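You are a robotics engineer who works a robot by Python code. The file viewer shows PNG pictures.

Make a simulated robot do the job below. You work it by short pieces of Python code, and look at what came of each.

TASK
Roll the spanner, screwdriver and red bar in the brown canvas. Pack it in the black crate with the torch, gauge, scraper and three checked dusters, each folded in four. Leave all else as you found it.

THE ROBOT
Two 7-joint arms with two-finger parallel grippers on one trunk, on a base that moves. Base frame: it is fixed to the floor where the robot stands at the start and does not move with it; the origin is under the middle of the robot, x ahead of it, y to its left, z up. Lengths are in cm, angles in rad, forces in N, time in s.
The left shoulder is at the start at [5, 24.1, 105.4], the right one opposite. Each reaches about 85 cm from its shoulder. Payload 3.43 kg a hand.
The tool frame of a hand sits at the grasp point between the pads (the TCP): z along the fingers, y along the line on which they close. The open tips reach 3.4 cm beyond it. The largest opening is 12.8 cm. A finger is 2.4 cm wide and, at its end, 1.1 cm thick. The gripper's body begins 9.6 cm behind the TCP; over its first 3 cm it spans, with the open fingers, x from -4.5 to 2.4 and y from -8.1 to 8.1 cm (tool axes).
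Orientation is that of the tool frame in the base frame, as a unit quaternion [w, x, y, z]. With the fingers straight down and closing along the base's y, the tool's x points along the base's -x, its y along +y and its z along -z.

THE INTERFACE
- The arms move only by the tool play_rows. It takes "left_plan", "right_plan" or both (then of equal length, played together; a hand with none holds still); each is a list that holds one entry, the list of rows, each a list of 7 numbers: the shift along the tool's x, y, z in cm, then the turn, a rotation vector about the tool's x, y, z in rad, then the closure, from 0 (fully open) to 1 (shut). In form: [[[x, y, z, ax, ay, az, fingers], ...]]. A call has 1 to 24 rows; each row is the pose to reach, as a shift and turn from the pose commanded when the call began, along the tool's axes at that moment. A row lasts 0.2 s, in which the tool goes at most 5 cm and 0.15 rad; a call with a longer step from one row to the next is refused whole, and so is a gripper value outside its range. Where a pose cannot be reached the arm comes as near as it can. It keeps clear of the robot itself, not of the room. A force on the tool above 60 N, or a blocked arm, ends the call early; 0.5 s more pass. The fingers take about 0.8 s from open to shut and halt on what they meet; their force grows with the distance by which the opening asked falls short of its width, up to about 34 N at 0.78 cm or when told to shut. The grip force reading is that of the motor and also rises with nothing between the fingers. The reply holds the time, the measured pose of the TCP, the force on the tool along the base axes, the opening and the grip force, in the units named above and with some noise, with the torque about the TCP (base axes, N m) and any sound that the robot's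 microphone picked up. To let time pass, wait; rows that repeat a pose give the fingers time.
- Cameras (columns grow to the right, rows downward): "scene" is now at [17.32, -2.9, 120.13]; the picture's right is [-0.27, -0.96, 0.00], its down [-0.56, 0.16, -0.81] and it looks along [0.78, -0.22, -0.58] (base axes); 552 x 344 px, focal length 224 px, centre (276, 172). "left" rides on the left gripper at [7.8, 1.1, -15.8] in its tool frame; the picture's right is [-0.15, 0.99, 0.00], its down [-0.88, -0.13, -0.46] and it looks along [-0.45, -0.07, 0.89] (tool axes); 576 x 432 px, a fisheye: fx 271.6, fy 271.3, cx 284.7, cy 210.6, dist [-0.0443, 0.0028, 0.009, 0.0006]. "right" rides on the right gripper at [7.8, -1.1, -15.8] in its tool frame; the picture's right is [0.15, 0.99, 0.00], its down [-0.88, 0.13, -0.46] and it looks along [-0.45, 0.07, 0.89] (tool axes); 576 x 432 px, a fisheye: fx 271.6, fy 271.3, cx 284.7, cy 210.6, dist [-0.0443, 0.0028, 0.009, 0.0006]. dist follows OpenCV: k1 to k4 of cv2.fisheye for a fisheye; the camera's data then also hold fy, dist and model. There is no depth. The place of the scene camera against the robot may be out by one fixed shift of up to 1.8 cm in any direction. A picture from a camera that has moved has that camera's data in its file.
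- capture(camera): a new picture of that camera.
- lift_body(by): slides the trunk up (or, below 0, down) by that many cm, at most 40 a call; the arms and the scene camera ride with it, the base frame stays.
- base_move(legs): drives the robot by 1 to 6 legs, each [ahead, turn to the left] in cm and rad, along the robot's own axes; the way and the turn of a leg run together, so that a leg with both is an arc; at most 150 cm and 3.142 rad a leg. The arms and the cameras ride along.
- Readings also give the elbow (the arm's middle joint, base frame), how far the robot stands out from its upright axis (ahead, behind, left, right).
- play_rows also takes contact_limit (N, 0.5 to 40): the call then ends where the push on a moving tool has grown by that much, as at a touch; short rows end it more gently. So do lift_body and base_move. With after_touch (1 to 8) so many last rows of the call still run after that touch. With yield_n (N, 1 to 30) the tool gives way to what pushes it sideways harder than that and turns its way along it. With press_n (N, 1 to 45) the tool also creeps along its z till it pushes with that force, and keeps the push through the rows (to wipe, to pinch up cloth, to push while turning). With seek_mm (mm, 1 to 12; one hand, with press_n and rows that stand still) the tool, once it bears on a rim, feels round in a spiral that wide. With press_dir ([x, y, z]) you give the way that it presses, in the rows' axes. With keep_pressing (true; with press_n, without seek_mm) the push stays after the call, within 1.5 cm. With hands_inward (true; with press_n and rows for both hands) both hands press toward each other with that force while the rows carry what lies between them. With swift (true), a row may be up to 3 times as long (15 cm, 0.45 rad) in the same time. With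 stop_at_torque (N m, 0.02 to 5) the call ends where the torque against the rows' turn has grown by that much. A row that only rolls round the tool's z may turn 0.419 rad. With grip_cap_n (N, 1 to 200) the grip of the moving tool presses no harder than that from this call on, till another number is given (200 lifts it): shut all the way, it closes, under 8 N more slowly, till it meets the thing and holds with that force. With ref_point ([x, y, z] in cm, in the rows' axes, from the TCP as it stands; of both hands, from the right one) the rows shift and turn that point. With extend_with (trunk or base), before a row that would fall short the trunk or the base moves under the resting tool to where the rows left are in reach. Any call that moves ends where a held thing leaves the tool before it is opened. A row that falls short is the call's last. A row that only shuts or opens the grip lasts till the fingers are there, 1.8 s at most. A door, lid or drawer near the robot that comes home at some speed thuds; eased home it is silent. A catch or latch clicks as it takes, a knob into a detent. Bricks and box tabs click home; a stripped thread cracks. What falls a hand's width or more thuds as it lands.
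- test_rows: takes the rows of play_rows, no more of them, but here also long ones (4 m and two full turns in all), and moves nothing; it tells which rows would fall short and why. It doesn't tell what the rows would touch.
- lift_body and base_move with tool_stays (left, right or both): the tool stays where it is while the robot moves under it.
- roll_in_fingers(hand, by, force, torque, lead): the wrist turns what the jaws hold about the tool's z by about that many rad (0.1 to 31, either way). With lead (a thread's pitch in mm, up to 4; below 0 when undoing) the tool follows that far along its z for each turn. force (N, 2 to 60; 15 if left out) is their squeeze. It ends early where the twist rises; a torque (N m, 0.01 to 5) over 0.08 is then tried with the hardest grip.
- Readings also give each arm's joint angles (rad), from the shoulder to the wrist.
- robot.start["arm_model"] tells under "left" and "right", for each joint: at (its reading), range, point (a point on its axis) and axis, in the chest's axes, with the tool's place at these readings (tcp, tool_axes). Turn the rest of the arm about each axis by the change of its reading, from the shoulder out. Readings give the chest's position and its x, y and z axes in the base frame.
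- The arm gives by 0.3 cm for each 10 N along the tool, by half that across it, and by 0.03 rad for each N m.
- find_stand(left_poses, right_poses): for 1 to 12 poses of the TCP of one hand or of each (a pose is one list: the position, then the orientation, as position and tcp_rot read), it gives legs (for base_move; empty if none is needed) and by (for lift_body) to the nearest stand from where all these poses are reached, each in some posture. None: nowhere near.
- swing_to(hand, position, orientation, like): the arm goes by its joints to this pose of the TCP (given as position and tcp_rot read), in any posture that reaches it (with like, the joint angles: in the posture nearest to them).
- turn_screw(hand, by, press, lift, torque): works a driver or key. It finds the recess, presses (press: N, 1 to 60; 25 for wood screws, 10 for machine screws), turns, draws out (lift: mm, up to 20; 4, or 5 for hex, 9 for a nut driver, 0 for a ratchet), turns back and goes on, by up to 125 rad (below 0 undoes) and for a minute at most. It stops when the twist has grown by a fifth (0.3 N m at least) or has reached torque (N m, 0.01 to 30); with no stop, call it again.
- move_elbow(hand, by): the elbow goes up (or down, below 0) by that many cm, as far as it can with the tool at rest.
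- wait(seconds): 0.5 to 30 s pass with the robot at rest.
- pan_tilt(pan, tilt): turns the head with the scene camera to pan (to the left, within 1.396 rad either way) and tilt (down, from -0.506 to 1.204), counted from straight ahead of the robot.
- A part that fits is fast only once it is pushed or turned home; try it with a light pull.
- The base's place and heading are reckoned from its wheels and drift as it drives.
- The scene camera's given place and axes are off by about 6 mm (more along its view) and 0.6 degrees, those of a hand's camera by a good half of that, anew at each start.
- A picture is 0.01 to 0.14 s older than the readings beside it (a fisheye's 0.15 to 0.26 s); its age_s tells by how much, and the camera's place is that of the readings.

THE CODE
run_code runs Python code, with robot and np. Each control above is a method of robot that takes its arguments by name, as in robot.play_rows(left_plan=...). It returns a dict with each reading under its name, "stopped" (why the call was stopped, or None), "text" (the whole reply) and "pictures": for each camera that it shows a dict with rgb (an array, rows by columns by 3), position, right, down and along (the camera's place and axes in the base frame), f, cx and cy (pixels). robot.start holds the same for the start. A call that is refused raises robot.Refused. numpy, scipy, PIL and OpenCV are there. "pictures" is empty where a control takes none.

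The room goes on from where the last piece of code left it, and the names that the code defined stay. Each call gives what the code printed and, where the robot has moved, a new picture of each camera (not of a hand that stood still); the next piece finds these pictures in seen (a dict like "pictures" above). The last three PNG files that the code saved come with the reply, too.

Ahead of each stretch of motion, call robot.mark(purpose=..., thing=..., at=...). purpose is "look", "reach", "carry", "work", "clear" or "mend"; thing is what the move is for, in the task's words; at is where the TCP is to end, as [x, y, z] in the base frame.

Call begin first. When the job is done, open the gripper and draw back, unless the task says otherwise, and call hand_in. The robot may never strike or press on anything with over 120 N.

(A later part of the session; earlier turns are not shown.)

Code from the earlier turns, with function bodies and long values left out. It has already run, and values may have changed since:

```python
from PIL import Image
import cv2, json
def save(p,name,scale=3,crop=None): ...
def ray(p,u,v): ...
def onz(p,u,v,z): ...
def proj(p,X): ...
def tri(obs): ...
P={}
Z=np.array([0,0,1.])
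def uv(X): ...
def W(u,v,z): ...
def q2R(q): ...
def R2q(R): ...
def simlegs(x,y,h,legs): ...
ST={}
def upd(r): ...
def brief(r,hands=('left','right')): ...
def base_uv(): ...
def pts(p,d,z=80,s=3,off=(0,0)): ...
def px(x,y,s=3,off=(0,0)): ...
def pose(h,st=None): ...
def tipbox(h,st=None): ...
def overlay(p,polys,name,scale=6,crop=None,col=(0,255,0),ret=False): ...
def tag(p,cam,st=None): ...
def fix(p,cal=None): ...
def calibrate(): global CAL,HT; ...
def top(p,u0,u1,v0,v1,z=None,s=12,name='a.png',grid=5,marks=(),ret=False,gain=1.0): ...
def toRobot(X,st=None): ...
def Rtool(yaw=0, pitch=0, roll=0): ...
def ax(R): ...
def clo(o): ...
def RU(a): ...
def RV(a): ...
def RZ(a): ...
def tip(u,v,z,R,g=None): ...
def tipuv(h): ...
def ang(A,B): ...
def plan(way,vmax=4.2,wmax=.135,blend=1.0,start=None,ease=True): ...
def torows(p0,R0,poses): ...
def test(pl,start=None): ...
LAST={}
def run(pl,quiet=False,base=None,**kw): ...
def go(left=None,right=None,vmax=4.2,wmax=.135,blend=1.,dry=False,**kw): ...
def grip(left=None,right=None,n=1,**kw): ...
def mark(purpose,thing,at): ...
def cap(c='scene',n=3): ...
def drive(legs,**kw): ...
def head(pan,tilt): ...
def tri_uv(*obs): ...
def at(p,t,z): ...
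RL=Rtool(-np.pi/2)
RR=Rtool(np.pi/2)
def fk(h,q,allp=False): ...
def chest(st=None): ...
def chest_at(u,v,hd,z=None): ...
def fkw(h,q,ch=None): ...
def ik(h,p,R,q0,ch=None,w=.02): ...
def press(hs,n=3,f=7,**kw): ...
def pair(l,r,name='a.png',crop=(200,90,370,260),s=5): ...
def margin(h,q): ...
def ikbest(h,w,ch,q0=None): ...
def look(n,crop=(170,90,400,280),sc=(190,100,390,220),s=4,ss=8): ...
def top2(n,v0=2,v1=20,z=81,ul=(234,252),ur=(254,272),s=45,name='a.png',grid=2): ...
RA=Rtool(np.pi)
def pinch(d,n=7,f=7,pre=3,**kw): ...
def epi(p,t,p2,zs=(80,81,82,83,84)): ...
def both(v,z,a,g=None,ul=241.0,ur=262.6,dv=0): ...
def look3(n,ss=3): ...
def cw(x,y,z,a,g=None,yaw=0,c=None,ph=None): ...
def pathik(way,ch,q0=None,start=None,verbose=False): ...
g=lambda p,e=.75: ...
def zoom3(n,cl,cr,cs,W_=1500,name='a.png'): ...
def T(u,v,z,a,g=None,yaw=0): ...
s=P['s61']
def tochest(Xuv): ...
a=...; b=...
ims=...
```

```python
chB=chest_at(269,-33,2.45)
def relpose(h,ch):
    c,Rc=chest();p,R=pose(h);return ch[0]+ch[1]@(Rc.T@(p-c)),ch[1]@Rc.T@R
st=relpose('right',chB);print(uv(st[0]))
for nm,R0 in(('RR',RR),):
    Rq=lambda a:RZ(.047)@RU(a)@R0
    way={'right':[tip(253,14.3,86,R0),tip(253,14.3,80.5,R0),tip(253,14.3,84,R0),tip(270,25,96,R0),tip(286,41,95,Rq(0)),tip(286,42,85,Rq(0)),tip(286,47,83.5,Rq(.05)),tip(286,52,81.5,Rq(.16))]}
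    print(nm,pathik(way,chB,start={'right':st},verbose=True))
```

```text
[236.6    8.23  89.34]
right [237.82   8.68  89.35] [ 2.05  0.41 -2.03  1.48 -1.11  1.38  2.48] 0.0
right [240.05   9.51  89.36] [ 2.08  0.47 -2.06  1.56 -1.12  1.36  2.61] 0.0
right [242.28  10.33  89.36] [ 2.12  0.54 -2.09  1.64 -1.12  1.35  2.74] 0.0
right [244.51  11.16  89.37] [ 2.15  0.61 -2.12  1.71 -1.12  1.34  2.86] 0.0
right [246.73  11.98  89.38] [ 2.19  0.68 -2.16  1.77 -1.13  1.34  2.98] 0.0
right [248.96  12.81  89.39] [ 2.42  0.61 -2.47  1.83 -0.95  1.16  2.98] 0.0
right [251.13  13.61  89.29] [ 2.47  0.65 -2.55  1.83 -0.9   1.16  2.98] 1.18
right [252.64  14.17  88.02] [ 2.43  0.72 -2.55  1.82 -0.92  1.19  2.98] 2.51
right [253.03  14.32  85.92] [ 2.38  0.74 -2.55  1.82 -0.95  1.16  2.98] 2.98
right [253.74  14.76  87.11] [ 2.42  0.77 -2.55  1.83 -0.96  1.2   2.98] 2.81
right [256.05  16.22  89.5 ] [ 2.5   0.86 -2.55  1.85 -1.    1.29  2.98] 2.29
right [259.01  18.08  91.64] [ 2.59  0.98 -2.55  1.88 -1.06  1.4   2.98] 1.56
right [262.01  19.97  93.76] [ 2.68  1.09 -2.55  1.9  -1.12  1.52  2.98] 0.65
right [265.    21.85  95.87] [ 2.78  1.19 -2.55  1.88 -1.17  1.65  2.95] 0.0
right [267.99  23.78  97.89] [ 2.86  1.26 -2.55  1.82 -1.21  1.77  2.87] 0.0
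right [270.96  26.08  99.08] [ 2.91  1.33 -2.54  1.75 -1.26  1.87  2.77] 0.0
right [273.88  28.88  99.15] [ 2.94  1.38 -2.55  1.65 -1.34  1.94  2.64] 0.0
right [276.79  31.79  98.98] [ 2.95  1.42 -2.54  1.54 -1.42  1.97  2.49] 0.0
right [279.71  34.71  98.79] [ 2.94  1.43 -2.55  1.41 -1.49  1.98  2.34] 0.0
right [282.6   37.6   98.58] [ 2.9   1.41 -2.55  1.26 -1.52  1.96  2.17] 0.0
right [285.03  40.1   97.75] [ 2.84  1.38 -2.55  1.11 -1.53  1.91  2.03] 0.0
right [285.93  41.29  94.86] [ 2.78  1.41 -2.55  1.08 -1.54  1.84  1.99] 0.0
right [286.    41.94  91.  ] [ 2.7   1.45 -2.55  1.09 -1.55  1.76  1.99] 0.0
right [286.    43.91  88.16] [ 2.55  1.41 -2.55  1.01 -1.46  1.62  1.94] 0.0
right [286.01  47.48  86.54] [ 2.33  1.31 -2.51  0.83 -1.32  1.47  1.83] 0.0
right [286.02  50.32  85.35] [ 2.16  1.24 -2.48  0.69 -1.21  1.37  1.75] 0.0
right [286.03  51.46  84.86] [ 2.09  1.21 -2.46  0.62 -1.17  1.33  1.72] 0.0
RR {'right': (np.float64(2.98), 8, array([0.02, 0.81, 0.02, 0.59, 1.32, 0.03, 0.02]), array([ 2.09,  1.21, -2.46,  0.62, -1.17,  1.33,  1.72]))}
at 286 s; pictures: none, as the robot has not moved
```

```python
for bu,hd in((269,2.45),(268,2.25)):
    chB=chest_at(bu,-33,hd);st=relpose('right',chB);R0=RL
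    Rq=lambda a:RZ(.047)@RU(a)@R0
    way={'right':[tip(248,12,88,RA),tip(253,14.3,86,R0),tip(253,14.3,80.5,R0),tip(253,14.3,84,R0),tip(270,23,92,R0),tip(286,41,92,Rq(0)),tip(286,42,85,Rq(0)),tip(286,47,83.5,Rq(.1)),tip(286,52,81.5,Rq(.16 if hd>2.4 else .25))]}
    print(bu,hd,pathik(way,chB,start={'right':st}))
```

```text
269 2.45 {'right': (np.float64(0.0), 26, array([0.14, 0.82, 0.04, 0.53, 1.26, 0.02, 0.66]), array([ 2.08,  1.21, -2.45,  0.62, -1.17,  1.33, -1.42]))}
268 2.25 {'right': (np.float64(0.0), 33, array([0.86, 0.78, 0.56, 0.57, 1.36, 0.17, 0.66]), array([ 1.74,  1.01, -1.86,  0.61, -1.46,  1.32, -1.35]))}
at 286 s; pictures: none, as the robot has not moved
```

```python
b=base_uv();print(b)
from scipy.optimize import least_squares
def legs_for(x):
    return [[0,x[0]],[x[1],0],[0,x[2]]]
tg=np.array([268.5,-33.3,2.3])
d=tg[:2]-b[:2];hd=np.arctan2(-d[1],-d[0])%(2*np.pi)
legs=[[0,hd-b[2]],[-np.linalg.norm(d),0],[0,tg[2]-hd]];print(np.round(legs,2),simlegs(*b,legs))
mark('reach','brown canvas roll',tip(253,14.3,86,RL)[0])
r=go(left=[tip(243,10,91,RL,clo(4))],right=[tip(264,12,91,RZ(.5)@RR)],quiet=True)
r=drive(legs)
head(-.55,.8)
P['s62']=cap('scene');save(g(P['s62'],.8),'b.png',3)
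print(tipuv('left'),tipuv('right'))
```

```text
[245.56 -36.32   1.48]
[[  0.     1.8 ]
 [-23.14   0.  ]
 [  0.    -0.97]] [(np.float64(245.6), np.float64(-36.3), np.float64(3.272)), (np.float64(268.5), np.float64(-33.3), np.float64(3.272)), (np.float64(268.5), np.float64(-33.3), np.float64(2.3))]
t=296.4 stop=None
base [268.98 -33.68   2.29] [57.0, 28.0, 40.0, 44.0]
[233.26  -3.56  91.  ] [246.34  12.92  90.97]
at 298 s; pictures: scene, right, left, b.png
```

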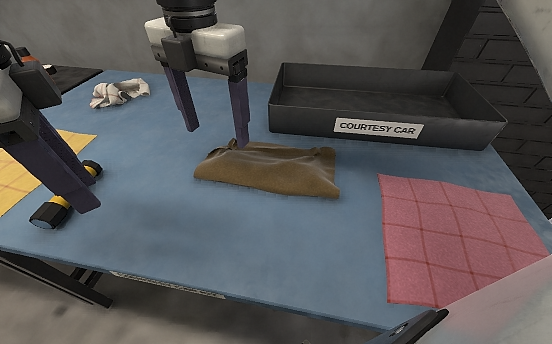

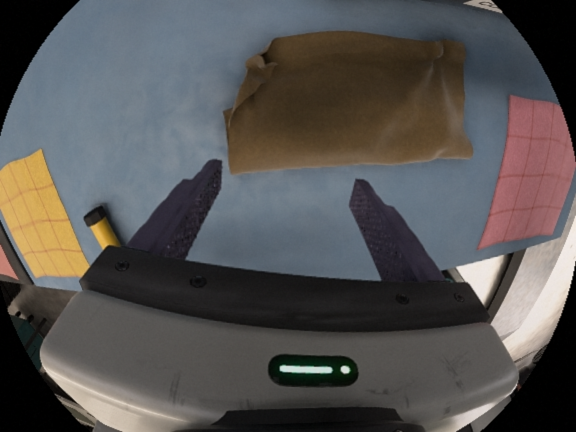

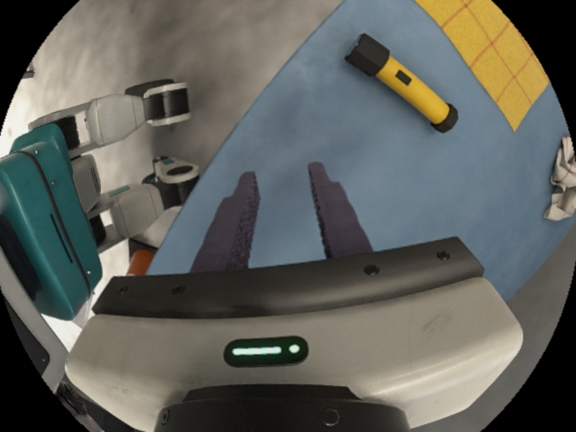

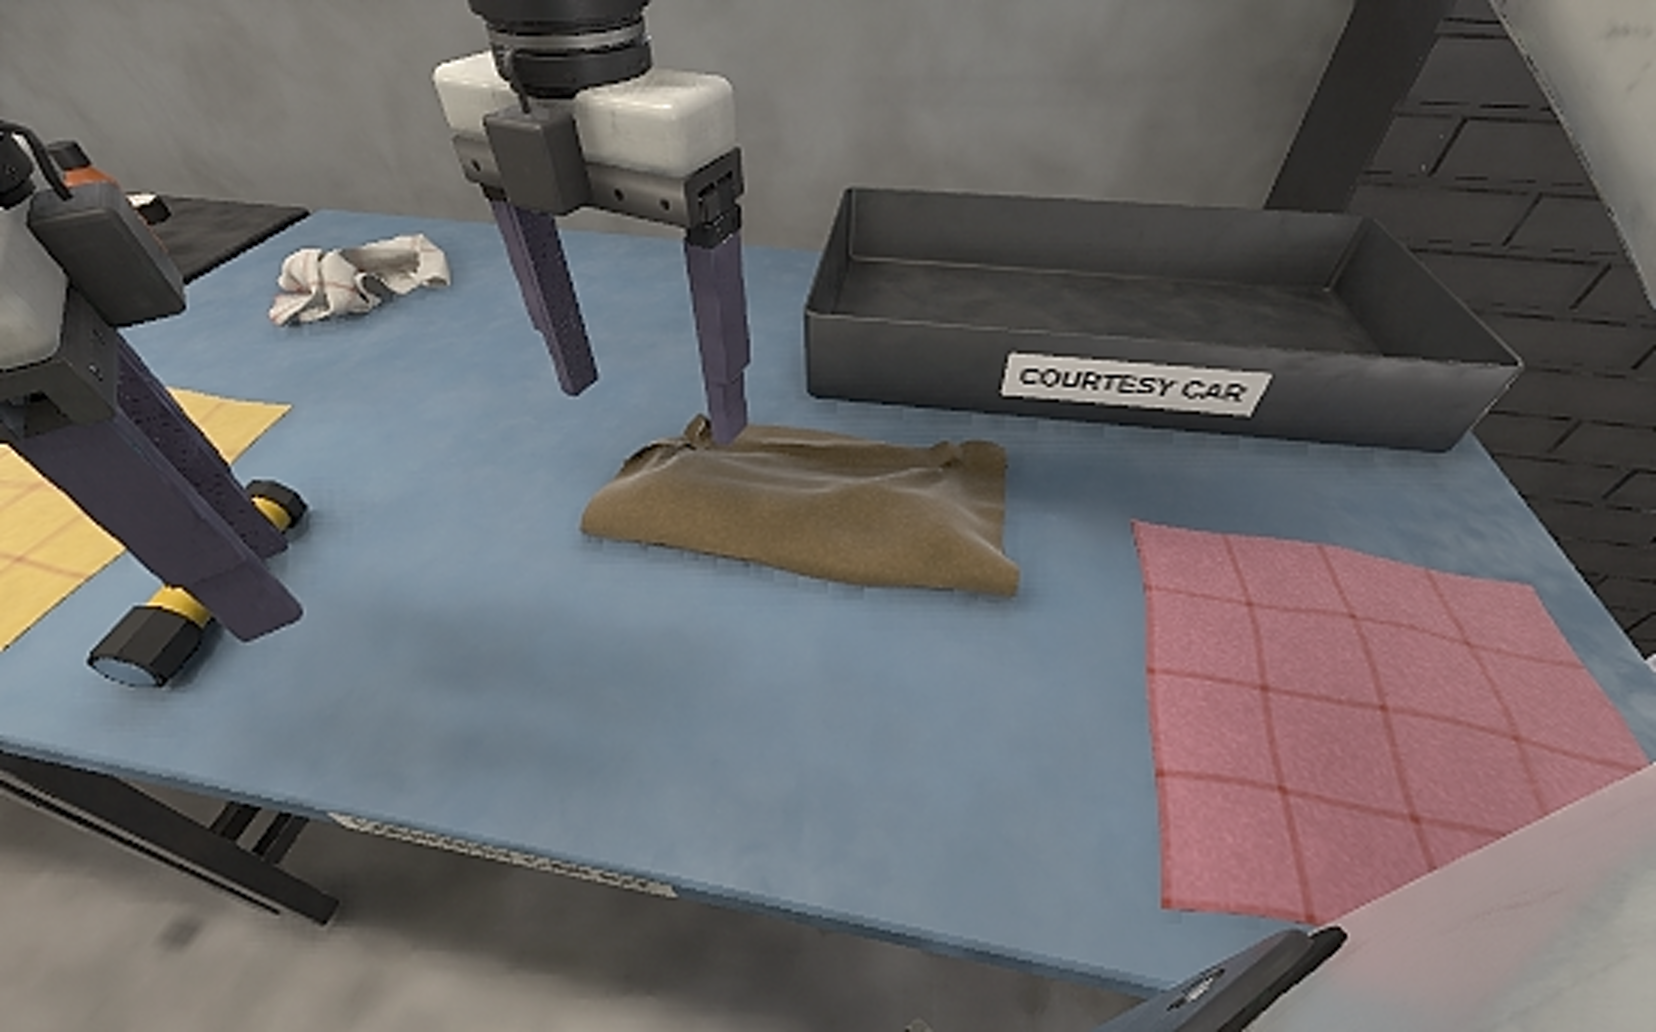

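```python
s=P['s62'];P['r62']=cap('right');P['l62']=cap('left')
print('crate bottom',at(s,px(812,396),80),at(s,px(1450,450),80))
print('rim',[at(s,px(*t),88.2) for t in((806,311),(1522,366),(1360,214),(847,187))])
print('floor corners',at(s,px(850,255),80.4),at(s,px(1328,290),80.4))
print('edge',at(s,px(330,812),80),at(s,px(1150,985),80))
top(P['r62'],234,284,4,32,s=30,z=81,grid=2,name='c.png',gain=1.4)
top(s,234,310,-12,64,s=14,z=80.3,grid=5,name='a.png',gain=1.4)
```

```text
crate bottom [253.25  31.13  80.  ] [306.63  33.14  80.  ]
rim [array([252.84,  31.36,  88.2 ]), array([306.42,  32.95,  88.2 ]), array([304.89,  60.98,  88.2 ]), array([251.91,  58.67,  88.2 ])]
floor corners [252.38  59.1   80.4 ] [305.43  60.06  80.4 ]
edge [235.59  -9.27  80.  ] [276.52  -9.6   80.  ]
at 298 s; pictures: c.png, a.png
```

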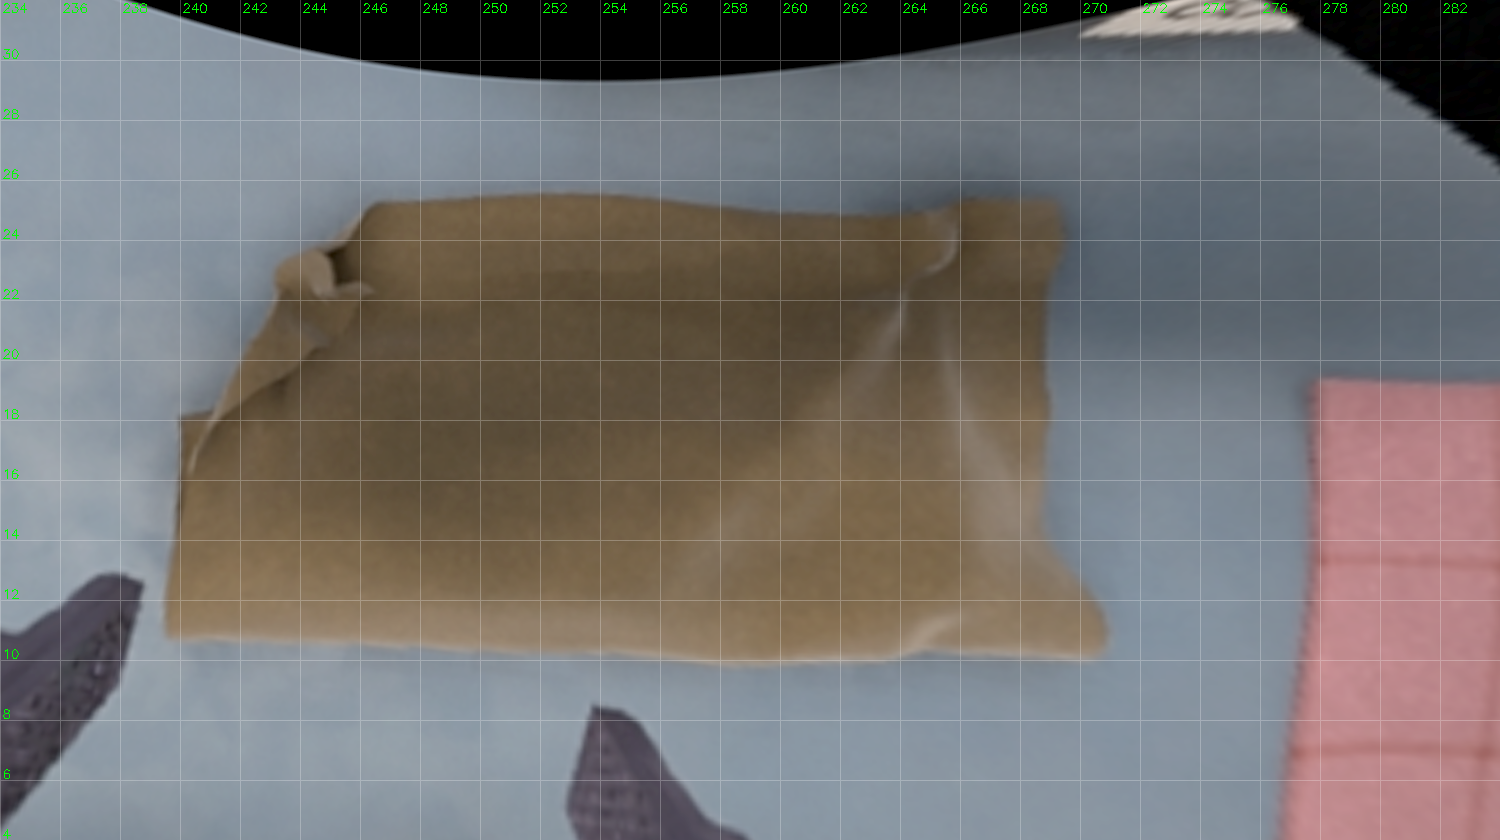

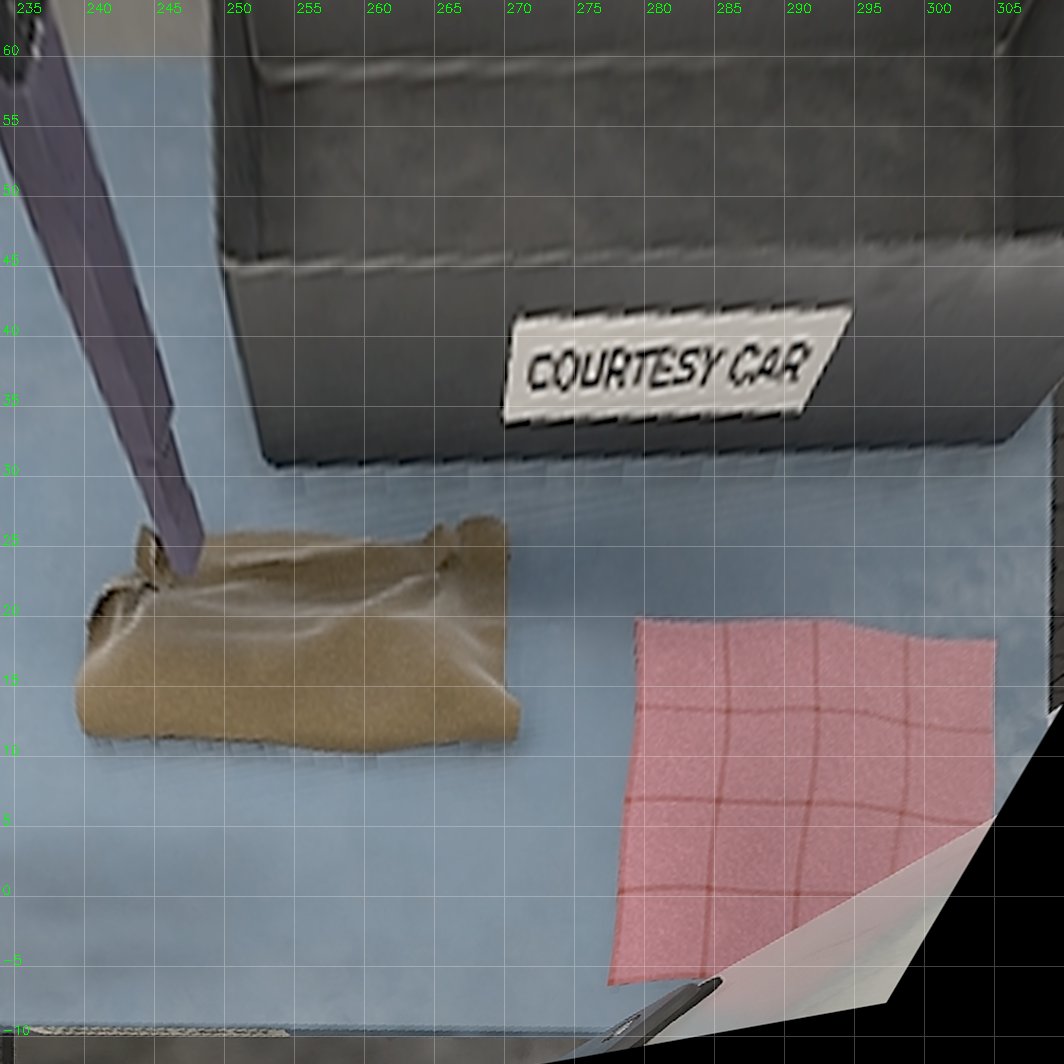

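```python
Rg=RZ(-.025)@RL
mark('reach','brown canvas roll',tip(253.3,13.9,80.45,Rg)[0])
w=[tip(251,13.5,89,RZ(-.8)@RL,clo(9.4)),tip(253.3,13.9,85,Rg,clo(9.2))]
r=go(right=w,wmax=.145,dry=True)
if 'every row' in r['text']:
    r=go(right=w,wmax=.145)
    P['r63']=cap('right');P['s63']=cap('scene')
    top(P['r63'],236,274,4,30,s=38,z=81,grid=2,name='c.png',gain=1.4)
```

```text
14 rows; every row is in reach
t=300.8 stop=None
  right joints allow a turn about the tool's z of: [2.967, -3.142]
 right tip=[253.28  13.88  85.02] err=[-0.01 -0.03  0.02]/0.005 F=[-2.4  -0.12  3.6 ] open=9.40 grip=0.0 q=[ 1.92  0.74 -1.81  1.77 -1.32  1.52  0.16]
at 301 s; pictures: scene, right, c.png
```

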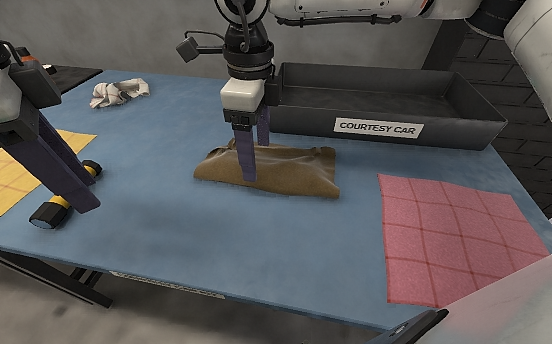

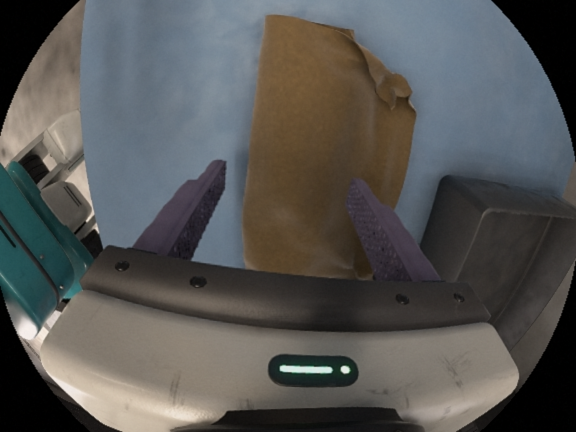

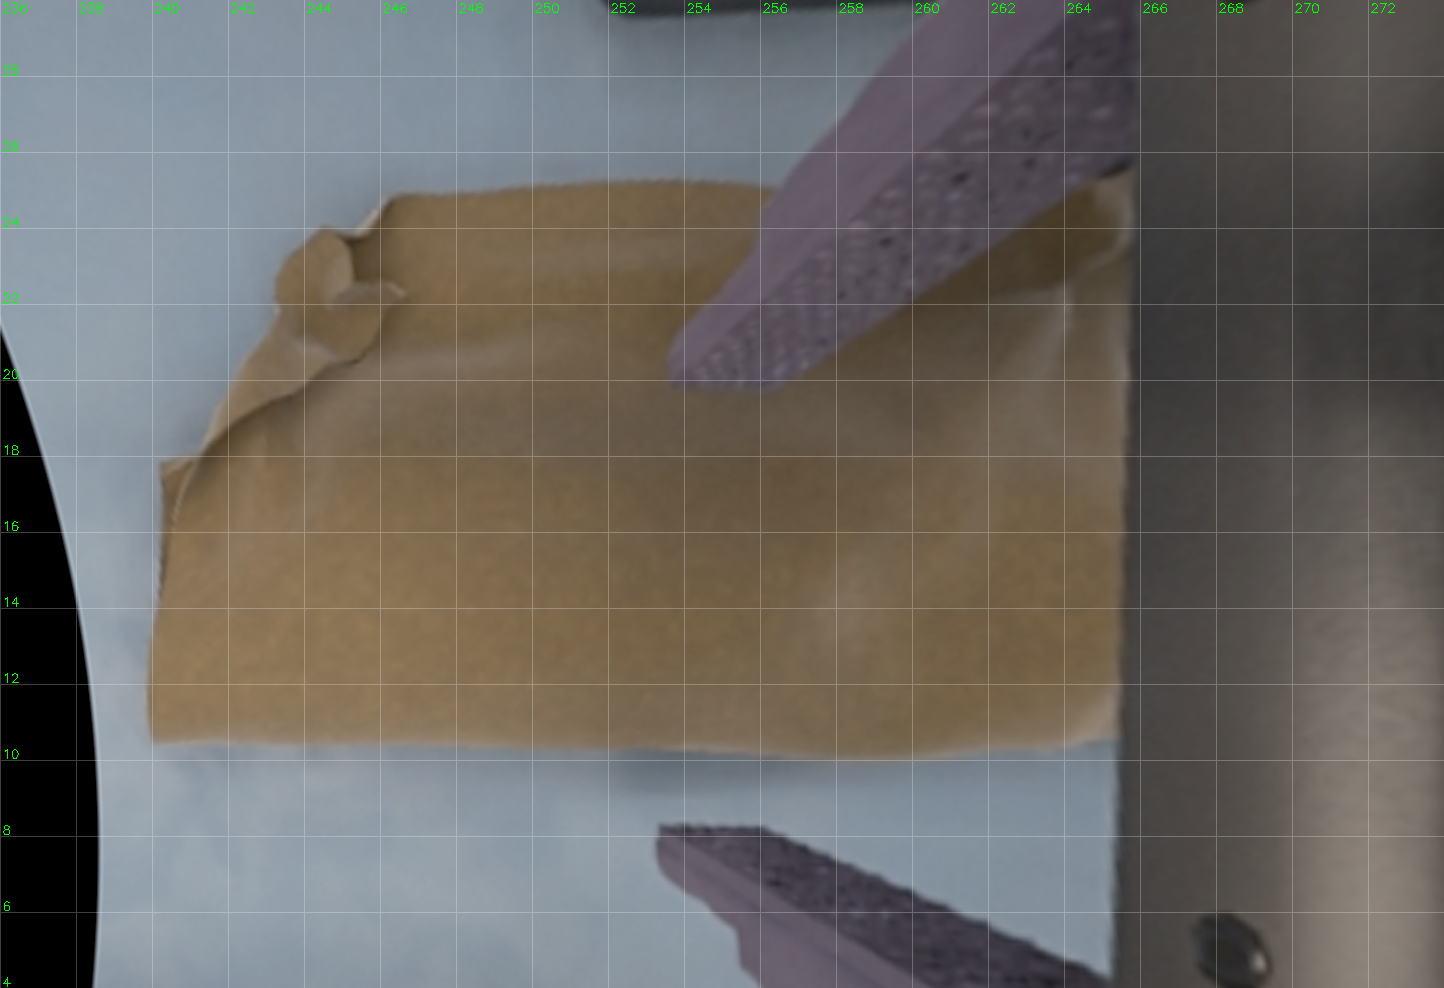

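```python
r=go(right=[tip(253.5,13.9,80.45,Rg,clo(9.0))],vmax=2,contact_limit=14)
T0=np.array(ST['right_ft_torque']) if 'right_ft_torque' in ST else None
if not r['stopped']:
    p,R=pose('right')
    r=run({'right':[(p,R,clo(8)),(p+Z*.02,R,clo(7)),(p,R,clo(6)),(p+Z*.02,R,clo(5)),(p,R,clo(5)),(p+Z*.02,R,clo(5))]},grip_cap_n=34)
    mark('carry','brown canvas roll',tip(287,51,81.5,Rg)[0])
    r=go(right=[tip(253.5,13.9,83.2,Rg)],vmax=1.0)
    print([k for k in ST if k.startswith('right')])
    print(T0,ST.get('right_ft_torque'))
    P['r64']=cap('right',1);P['s64']=cap('scene',1)
    save(g(P['s64']),'b.png',8,(170,100,370,220))
```

```text
t=303.0 stop=None
  right joints allow a turn about the tool's z of: [2.793, -3.142]
 right tip=[253.51  13.91  80.45] err=[ 0.    0.03 -0.  ]/0.006 F=[-0.38 -1.31  4.1 ] open=9.08 grip=0.1 q=[ 1.85  0.75 -1.86  1.79 -1.39  1.43  0.17]
t=305.3 stop=None
  right joints allow a turn about the tool's z of: [2.793, -3.142]
 right tip=[253.52  13.9   80.41] err=[ 0.02 -0.02 -0.06]/0.004 F=[-0.75 -0.27  0.5 ] open=5.04 grip=1.7 q=[ 1.85  0.75 -1.86  1.79 -1.39  1.43  0.17]
t=306.4 stop=stopped in row 5 (right hand): the held thing left the tool; the commanded pose is now the measured one
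  right joints allow a turn about the tool's z of: [2.967, -3.142]
  stopped in row 5 (right hand): the held thing left the tool; the commanded pose is now the measured one
 right tip=[253.51  13.92  83.08] err=[ 0.01  0.02 -0.12]/0.003 F=[-0.72 -0.37 -0.3 ] open=5.00 grip=0.3 q=[ 1.89  0.75 -1.83  1.78 -1.35  1.48  0.16]
['right_position', 'right_tcp_rot', 'right_ft_force', 'right_wrist_torque', 'right_opening', 'right_grasp_force', 'right_joint angles', 'right_elbow', 'right_mean force', "right joints allow a turn about the tool's z of"]
None None
at 307 s; pictures: scene, right, b.png
```

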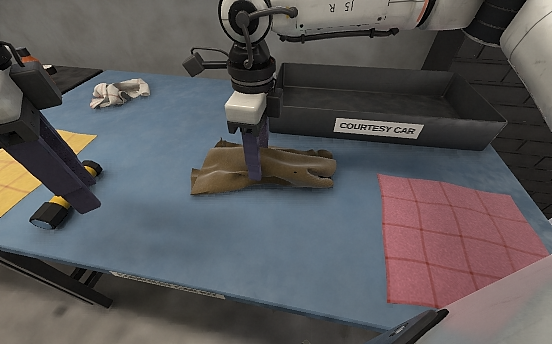

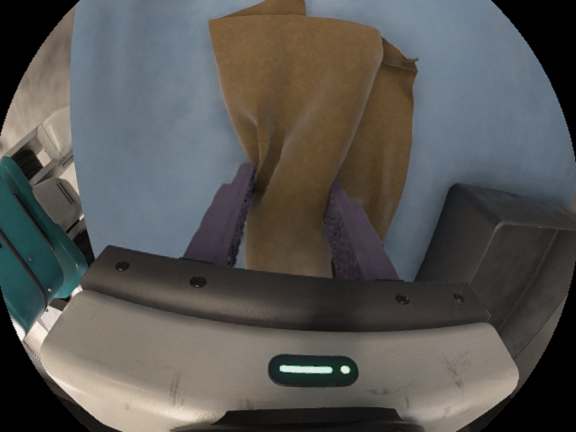

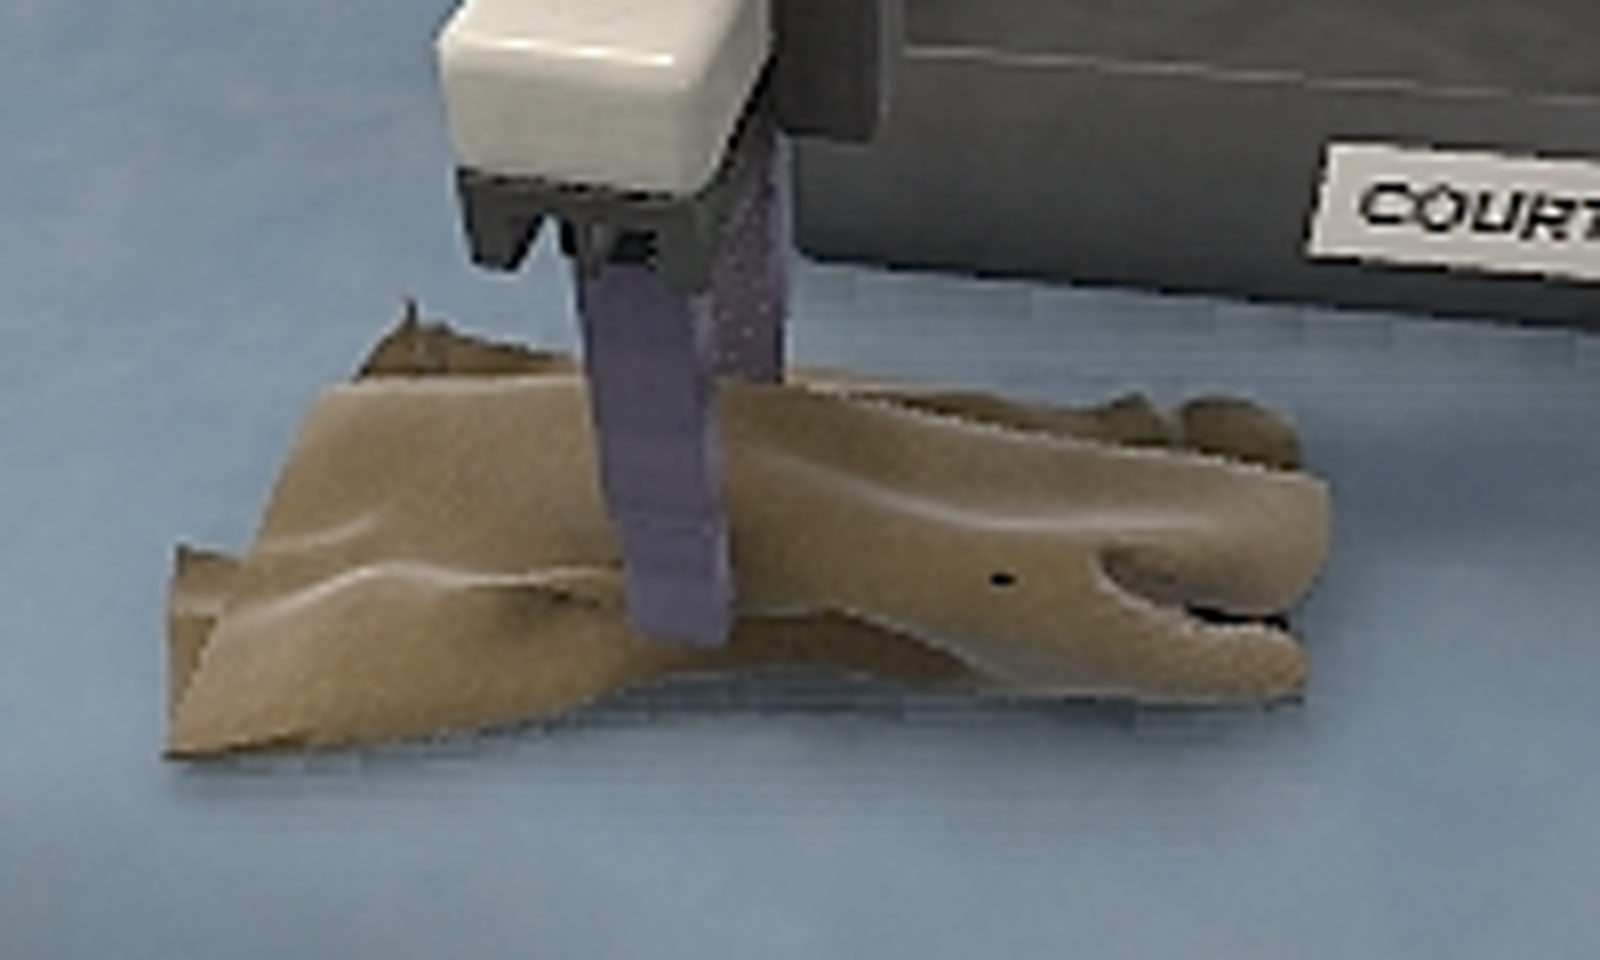

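```python
P['r65']=cap('right');P['s65']=cap('scene');P['l65']=cap('left')
save(g(P['r65'],.7),'a.png',5,(170,0,450,290))
save(g(P['s65'],.7),'b.png',10,(180,125,345,205))
save(g(P['l65'],.7),'c.png',2.5)
print(LAST['r']['text'])
```

```text
t: 306.4
left_position: [218.15, -82.68, 94.4]
left_tcp_rot: [-0.001, -0.227, 0.974, 0.001]
left_ft_force: [-0.2, 0.6, -0.4]
left_wrist_torque: [0.03, -0.01, 0.03]
left_opening: 3.96
left_grasp_force: 0.1
left_joint angles: [2.061, 0.361, -1.826, 1.564, -1.115, 1.515, 2.793]
left_elbow: [198.8, -105.6, 118.9]
right_position: [243.14, -73.12, 86.48]
right_tcp_rot: [-0.001, 0.186, 0.983, -0.001]
right_ft_force: [-0.8, -0.1, -0.3]
right_wrist_torque: [-0.02, -0.27, -0.16]
right_opening: 5.0
right_grasp_force: 0.3
right_joint angles: [1.888, 0.75, -1.833, 1.785, -1.353, 1.48, 0.162]
right_elbow: [272.0, -81.2, 112.3]
right joints allow a turn about the tool's z of: [2.967, -3.142]
trunk travel left (down, up): [-22.4, 17.7]
robot x, y, heading: [241.49, -123.15, 1.942]
stands out: [52.0, 28.0, 40.0, 51.0]
chest position: [241.08, -123.03, 105.32]
chest axes: [[-0.3578, 0.9338, 0.0001], [-0.9338, -0.3578, 0.0], [0.0, -0.0001, 1.0]]
head pan, tilt: [-0.548, 0.799]
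stopped in row 5 (right hand): the held thing left the tool; the commanded pose is now the measured one
at 307 s; pictures: a.png, b.png, c.png
```

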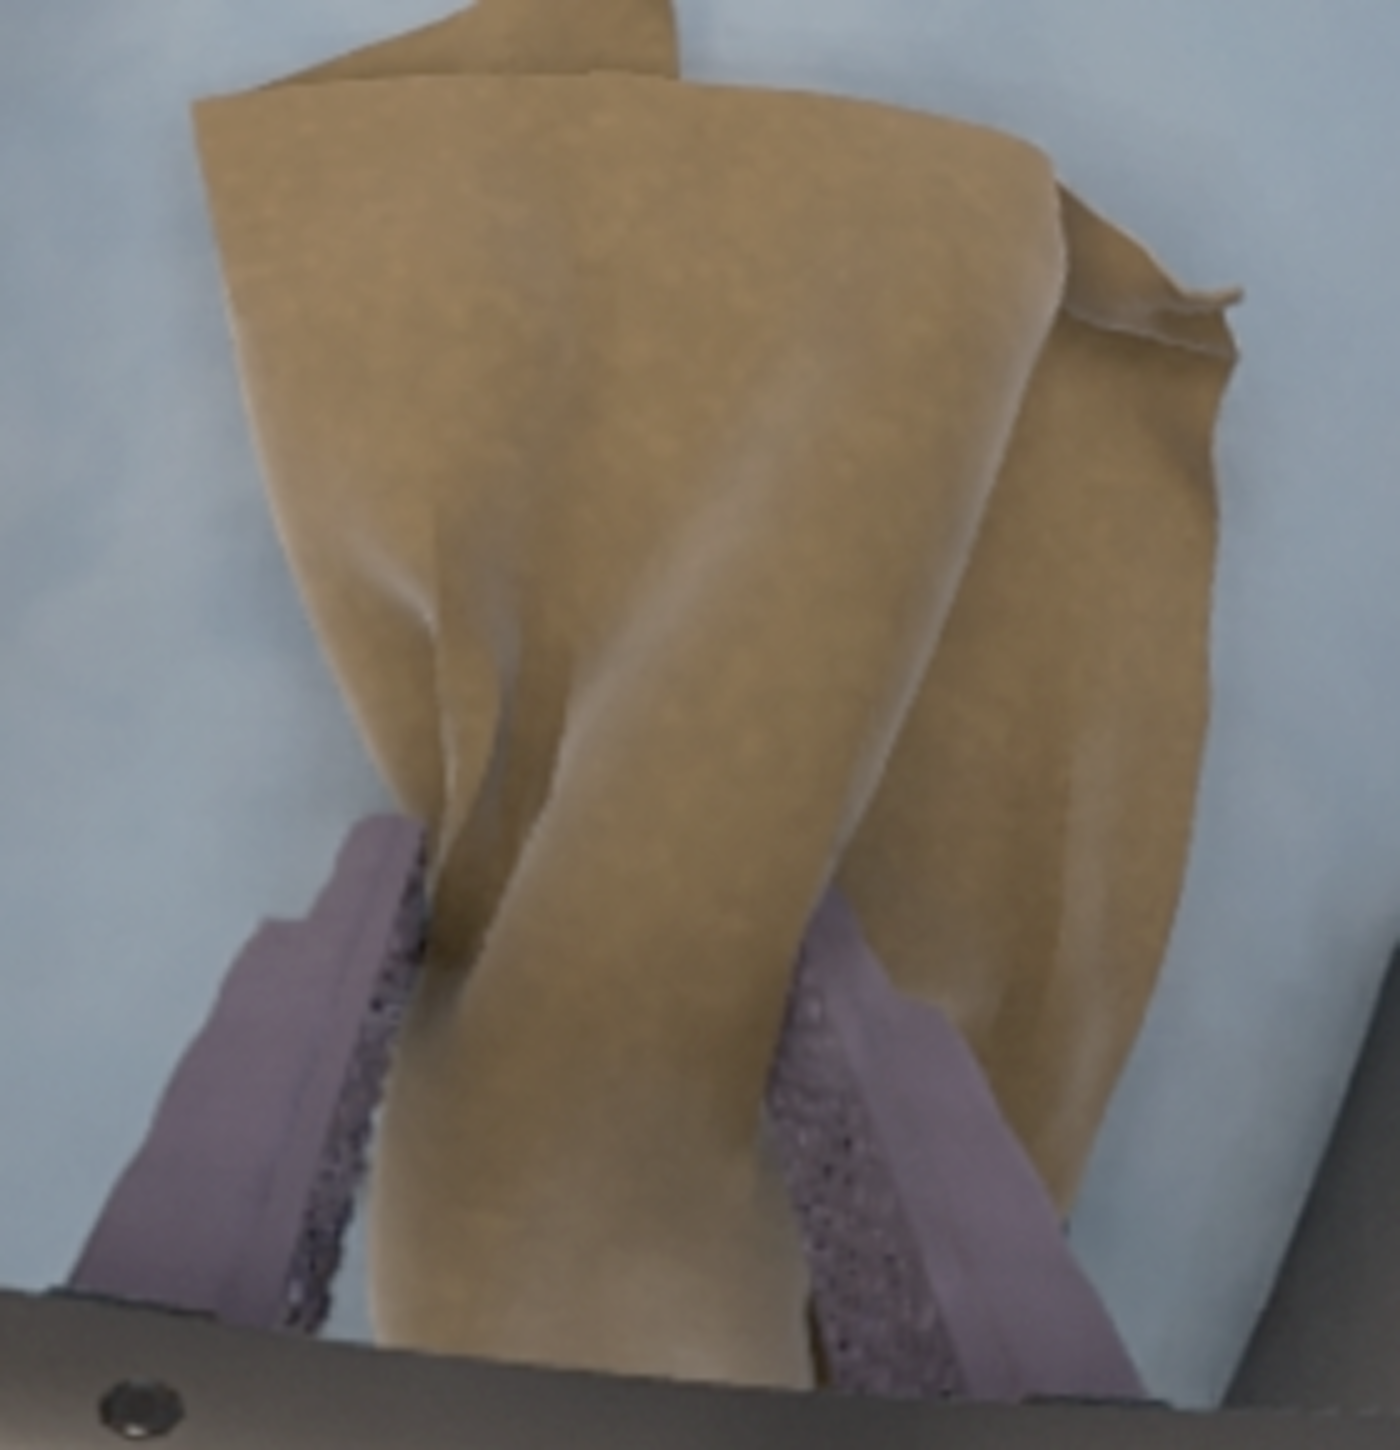

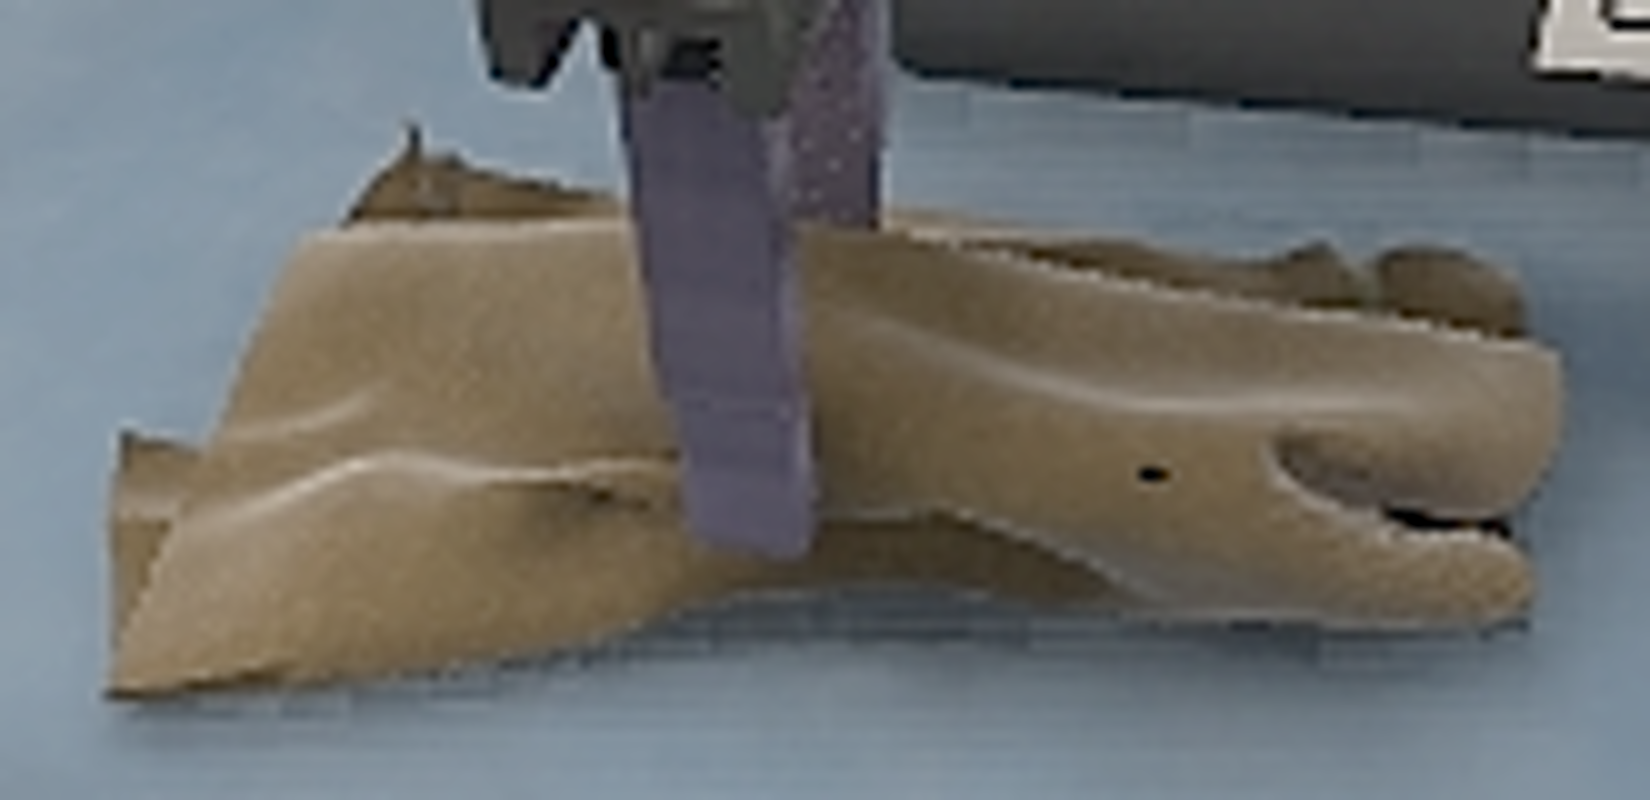

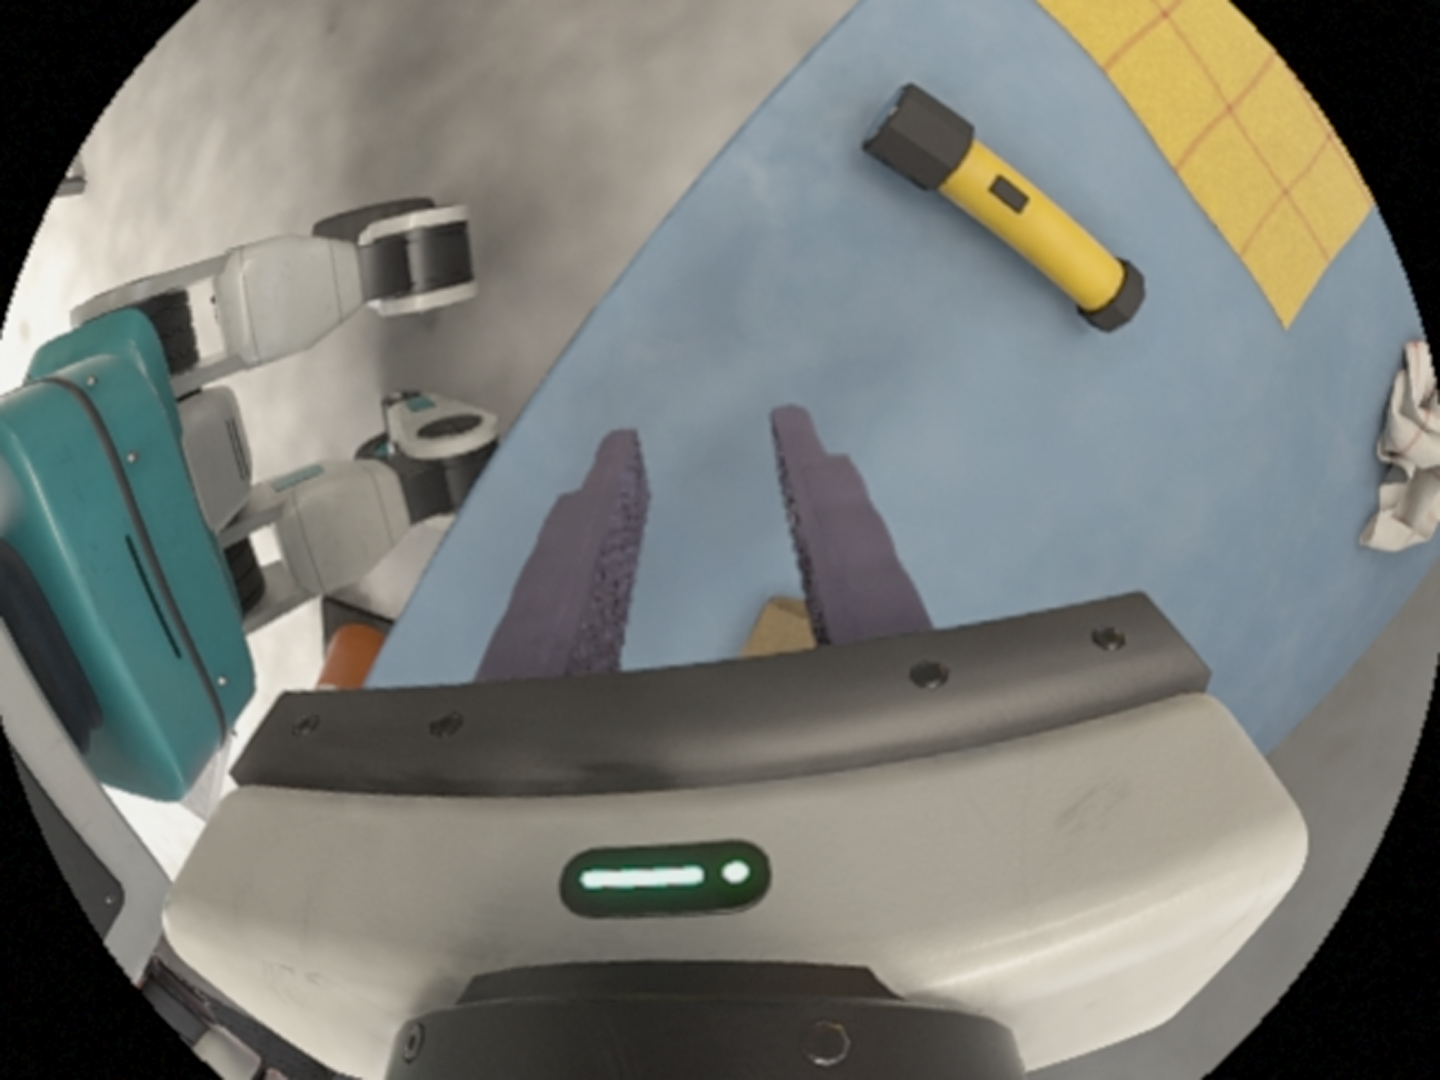

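```python
r5,s5=P['r65'],P['s65']
f=lambda x,y:px(x,y,5,(170,0));h_=lambda x,y:px(x,y,10,(180,125))
for nm,a,b in(('bump',(345,530),(400,458)),('nearleft corner',(195,102),(106,696)),('flap topleft',(1050,160),(305,238)),('ear tip',(1242,293),(413,125)),('wrinkle',(440,640),(490,478))):
    print(nm,tri_uv((r5,f(*a)),(s5,h_(*b))))
for z in(81,82,83,84): print(z,'dot',at(s5,h_(1152,473),z),'ridge',at(s5,h_(1130,405),z))
print('near base',at(s5,h_(880,590),80.2),at(s5,h_(1400,615),80.2),at(s5,h_(400,665),80.2))
top(r5,236,274,4,30,s=38,z=80.4,grid=2,name='c.png',gain=1.4)
```

```text
bump (array([247.71,  10.04,  85.27]), array([0.19, 0.19]))
nearleft corner (array([241.56,   6.47,  80.97]), array([0.31, 0.31]))
flap topleft (array([241.01,  19.29,  82.08]), array([0.19, 0.19]))
ear tip (array([242.63,  22.27,  83.27]), array([0.38, 0.38]))
wrinkle (array([249.12,  11.14,  83.97]), array([0.37, 0.37]))
81 dot [261.58  16.28  81.  ] ridge [260.85  18.31  81.  ]
82 dot [261.64  15.3   82.  ] ridge [260.92  17.27  82.  ]
83 dot [261.69  14.32  83.  ] ridge [261.    16.23  83.  ]
84 dot [261.74  13.34  84.  ] ridge [261.07  15.2   84.  ]
near base [256.28  12.61  80.2 ] [267.15  13.85  80.2 ] [247.     8.86  80.2 ]
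at 307 s; pictures: c.png
```

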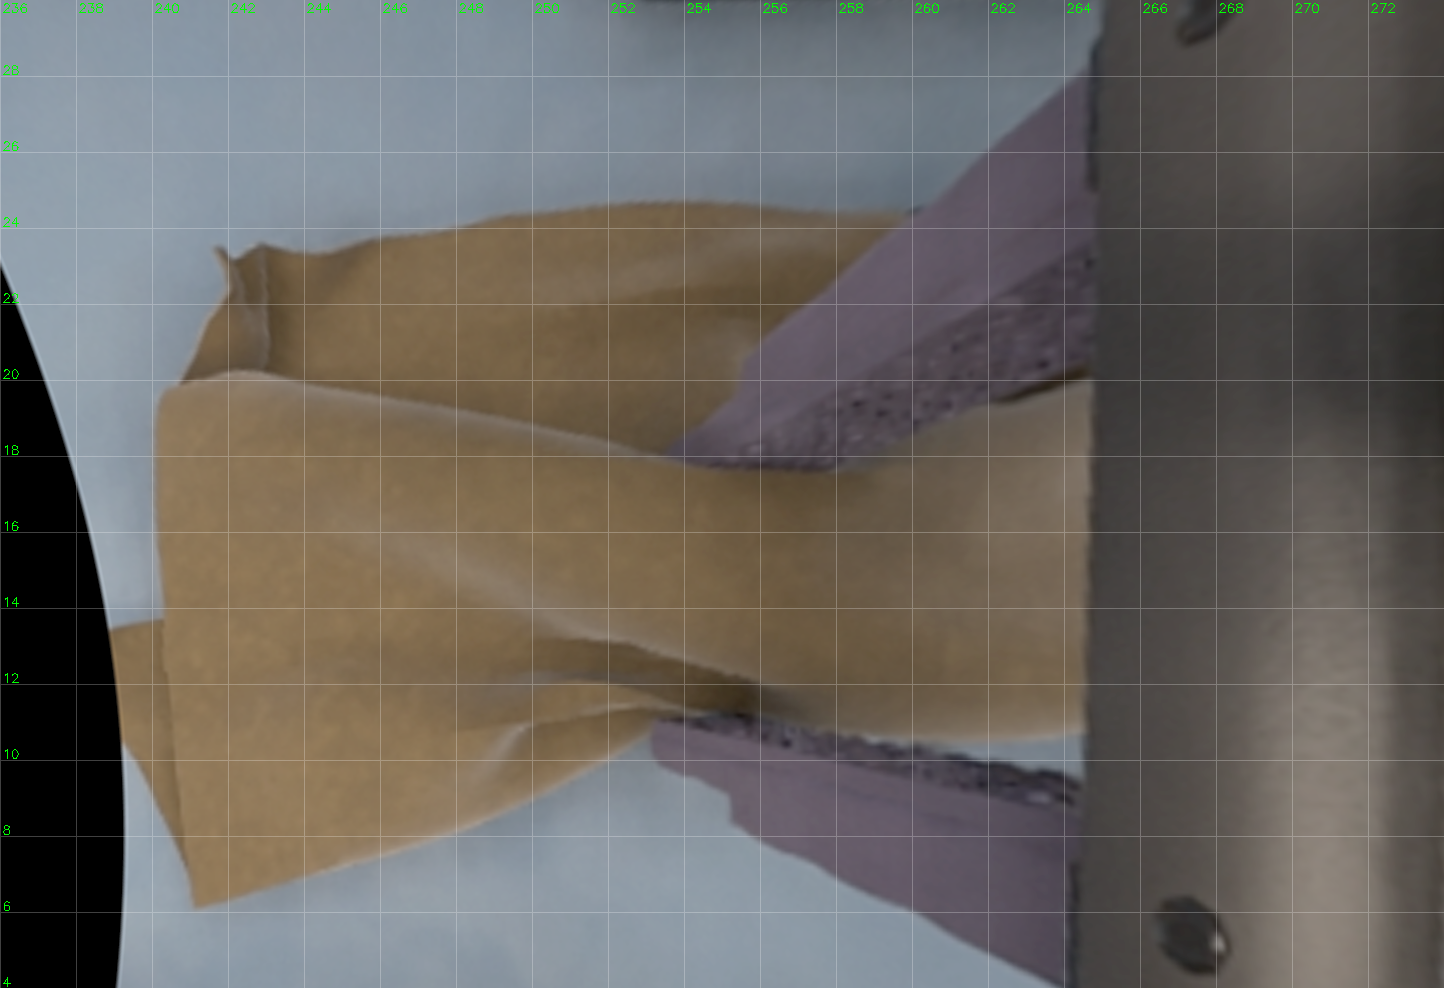

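```python
Rl=RZ(.2)@RV(-.7)@RL
w=[tip(234,6.5,86,Rl,clo(12.5))]
print(uv(w[0][0]+Rl@np.array([7.8,1.1,-15.8])),uv(w[0][0]+Rl@np.array([0,0,-23.6])))
r=go(left=w,dry=True)
if 'every row' in r['text']:
    mark('look','brown canvas roll',w[0][0])
    r=go(left=w)
    P['l66']=cap('left',4)
    save(g(P['l66'],.6),'a.png',7,(180,100,400,260))
```

```text
[215.81   3.94  95.66] [216.95   3.04 106.65]
9 rows; every row is in reach
t=309.1 stop=None
  left joints allow a turn about the tool's z of: [4.712, -1.396]
 left tip=[233.99   6.45  85.95] err=[-0.02 -0.06 -0.06]/0.005 F=[-0.52  0.56  0.3 ] open=12.48 grip=0.0 q=[ 1.58  0.26 -1.55  0.85 -0.87  1.54  1.65]
at 309 s; pictures: scene, left, a.png
```

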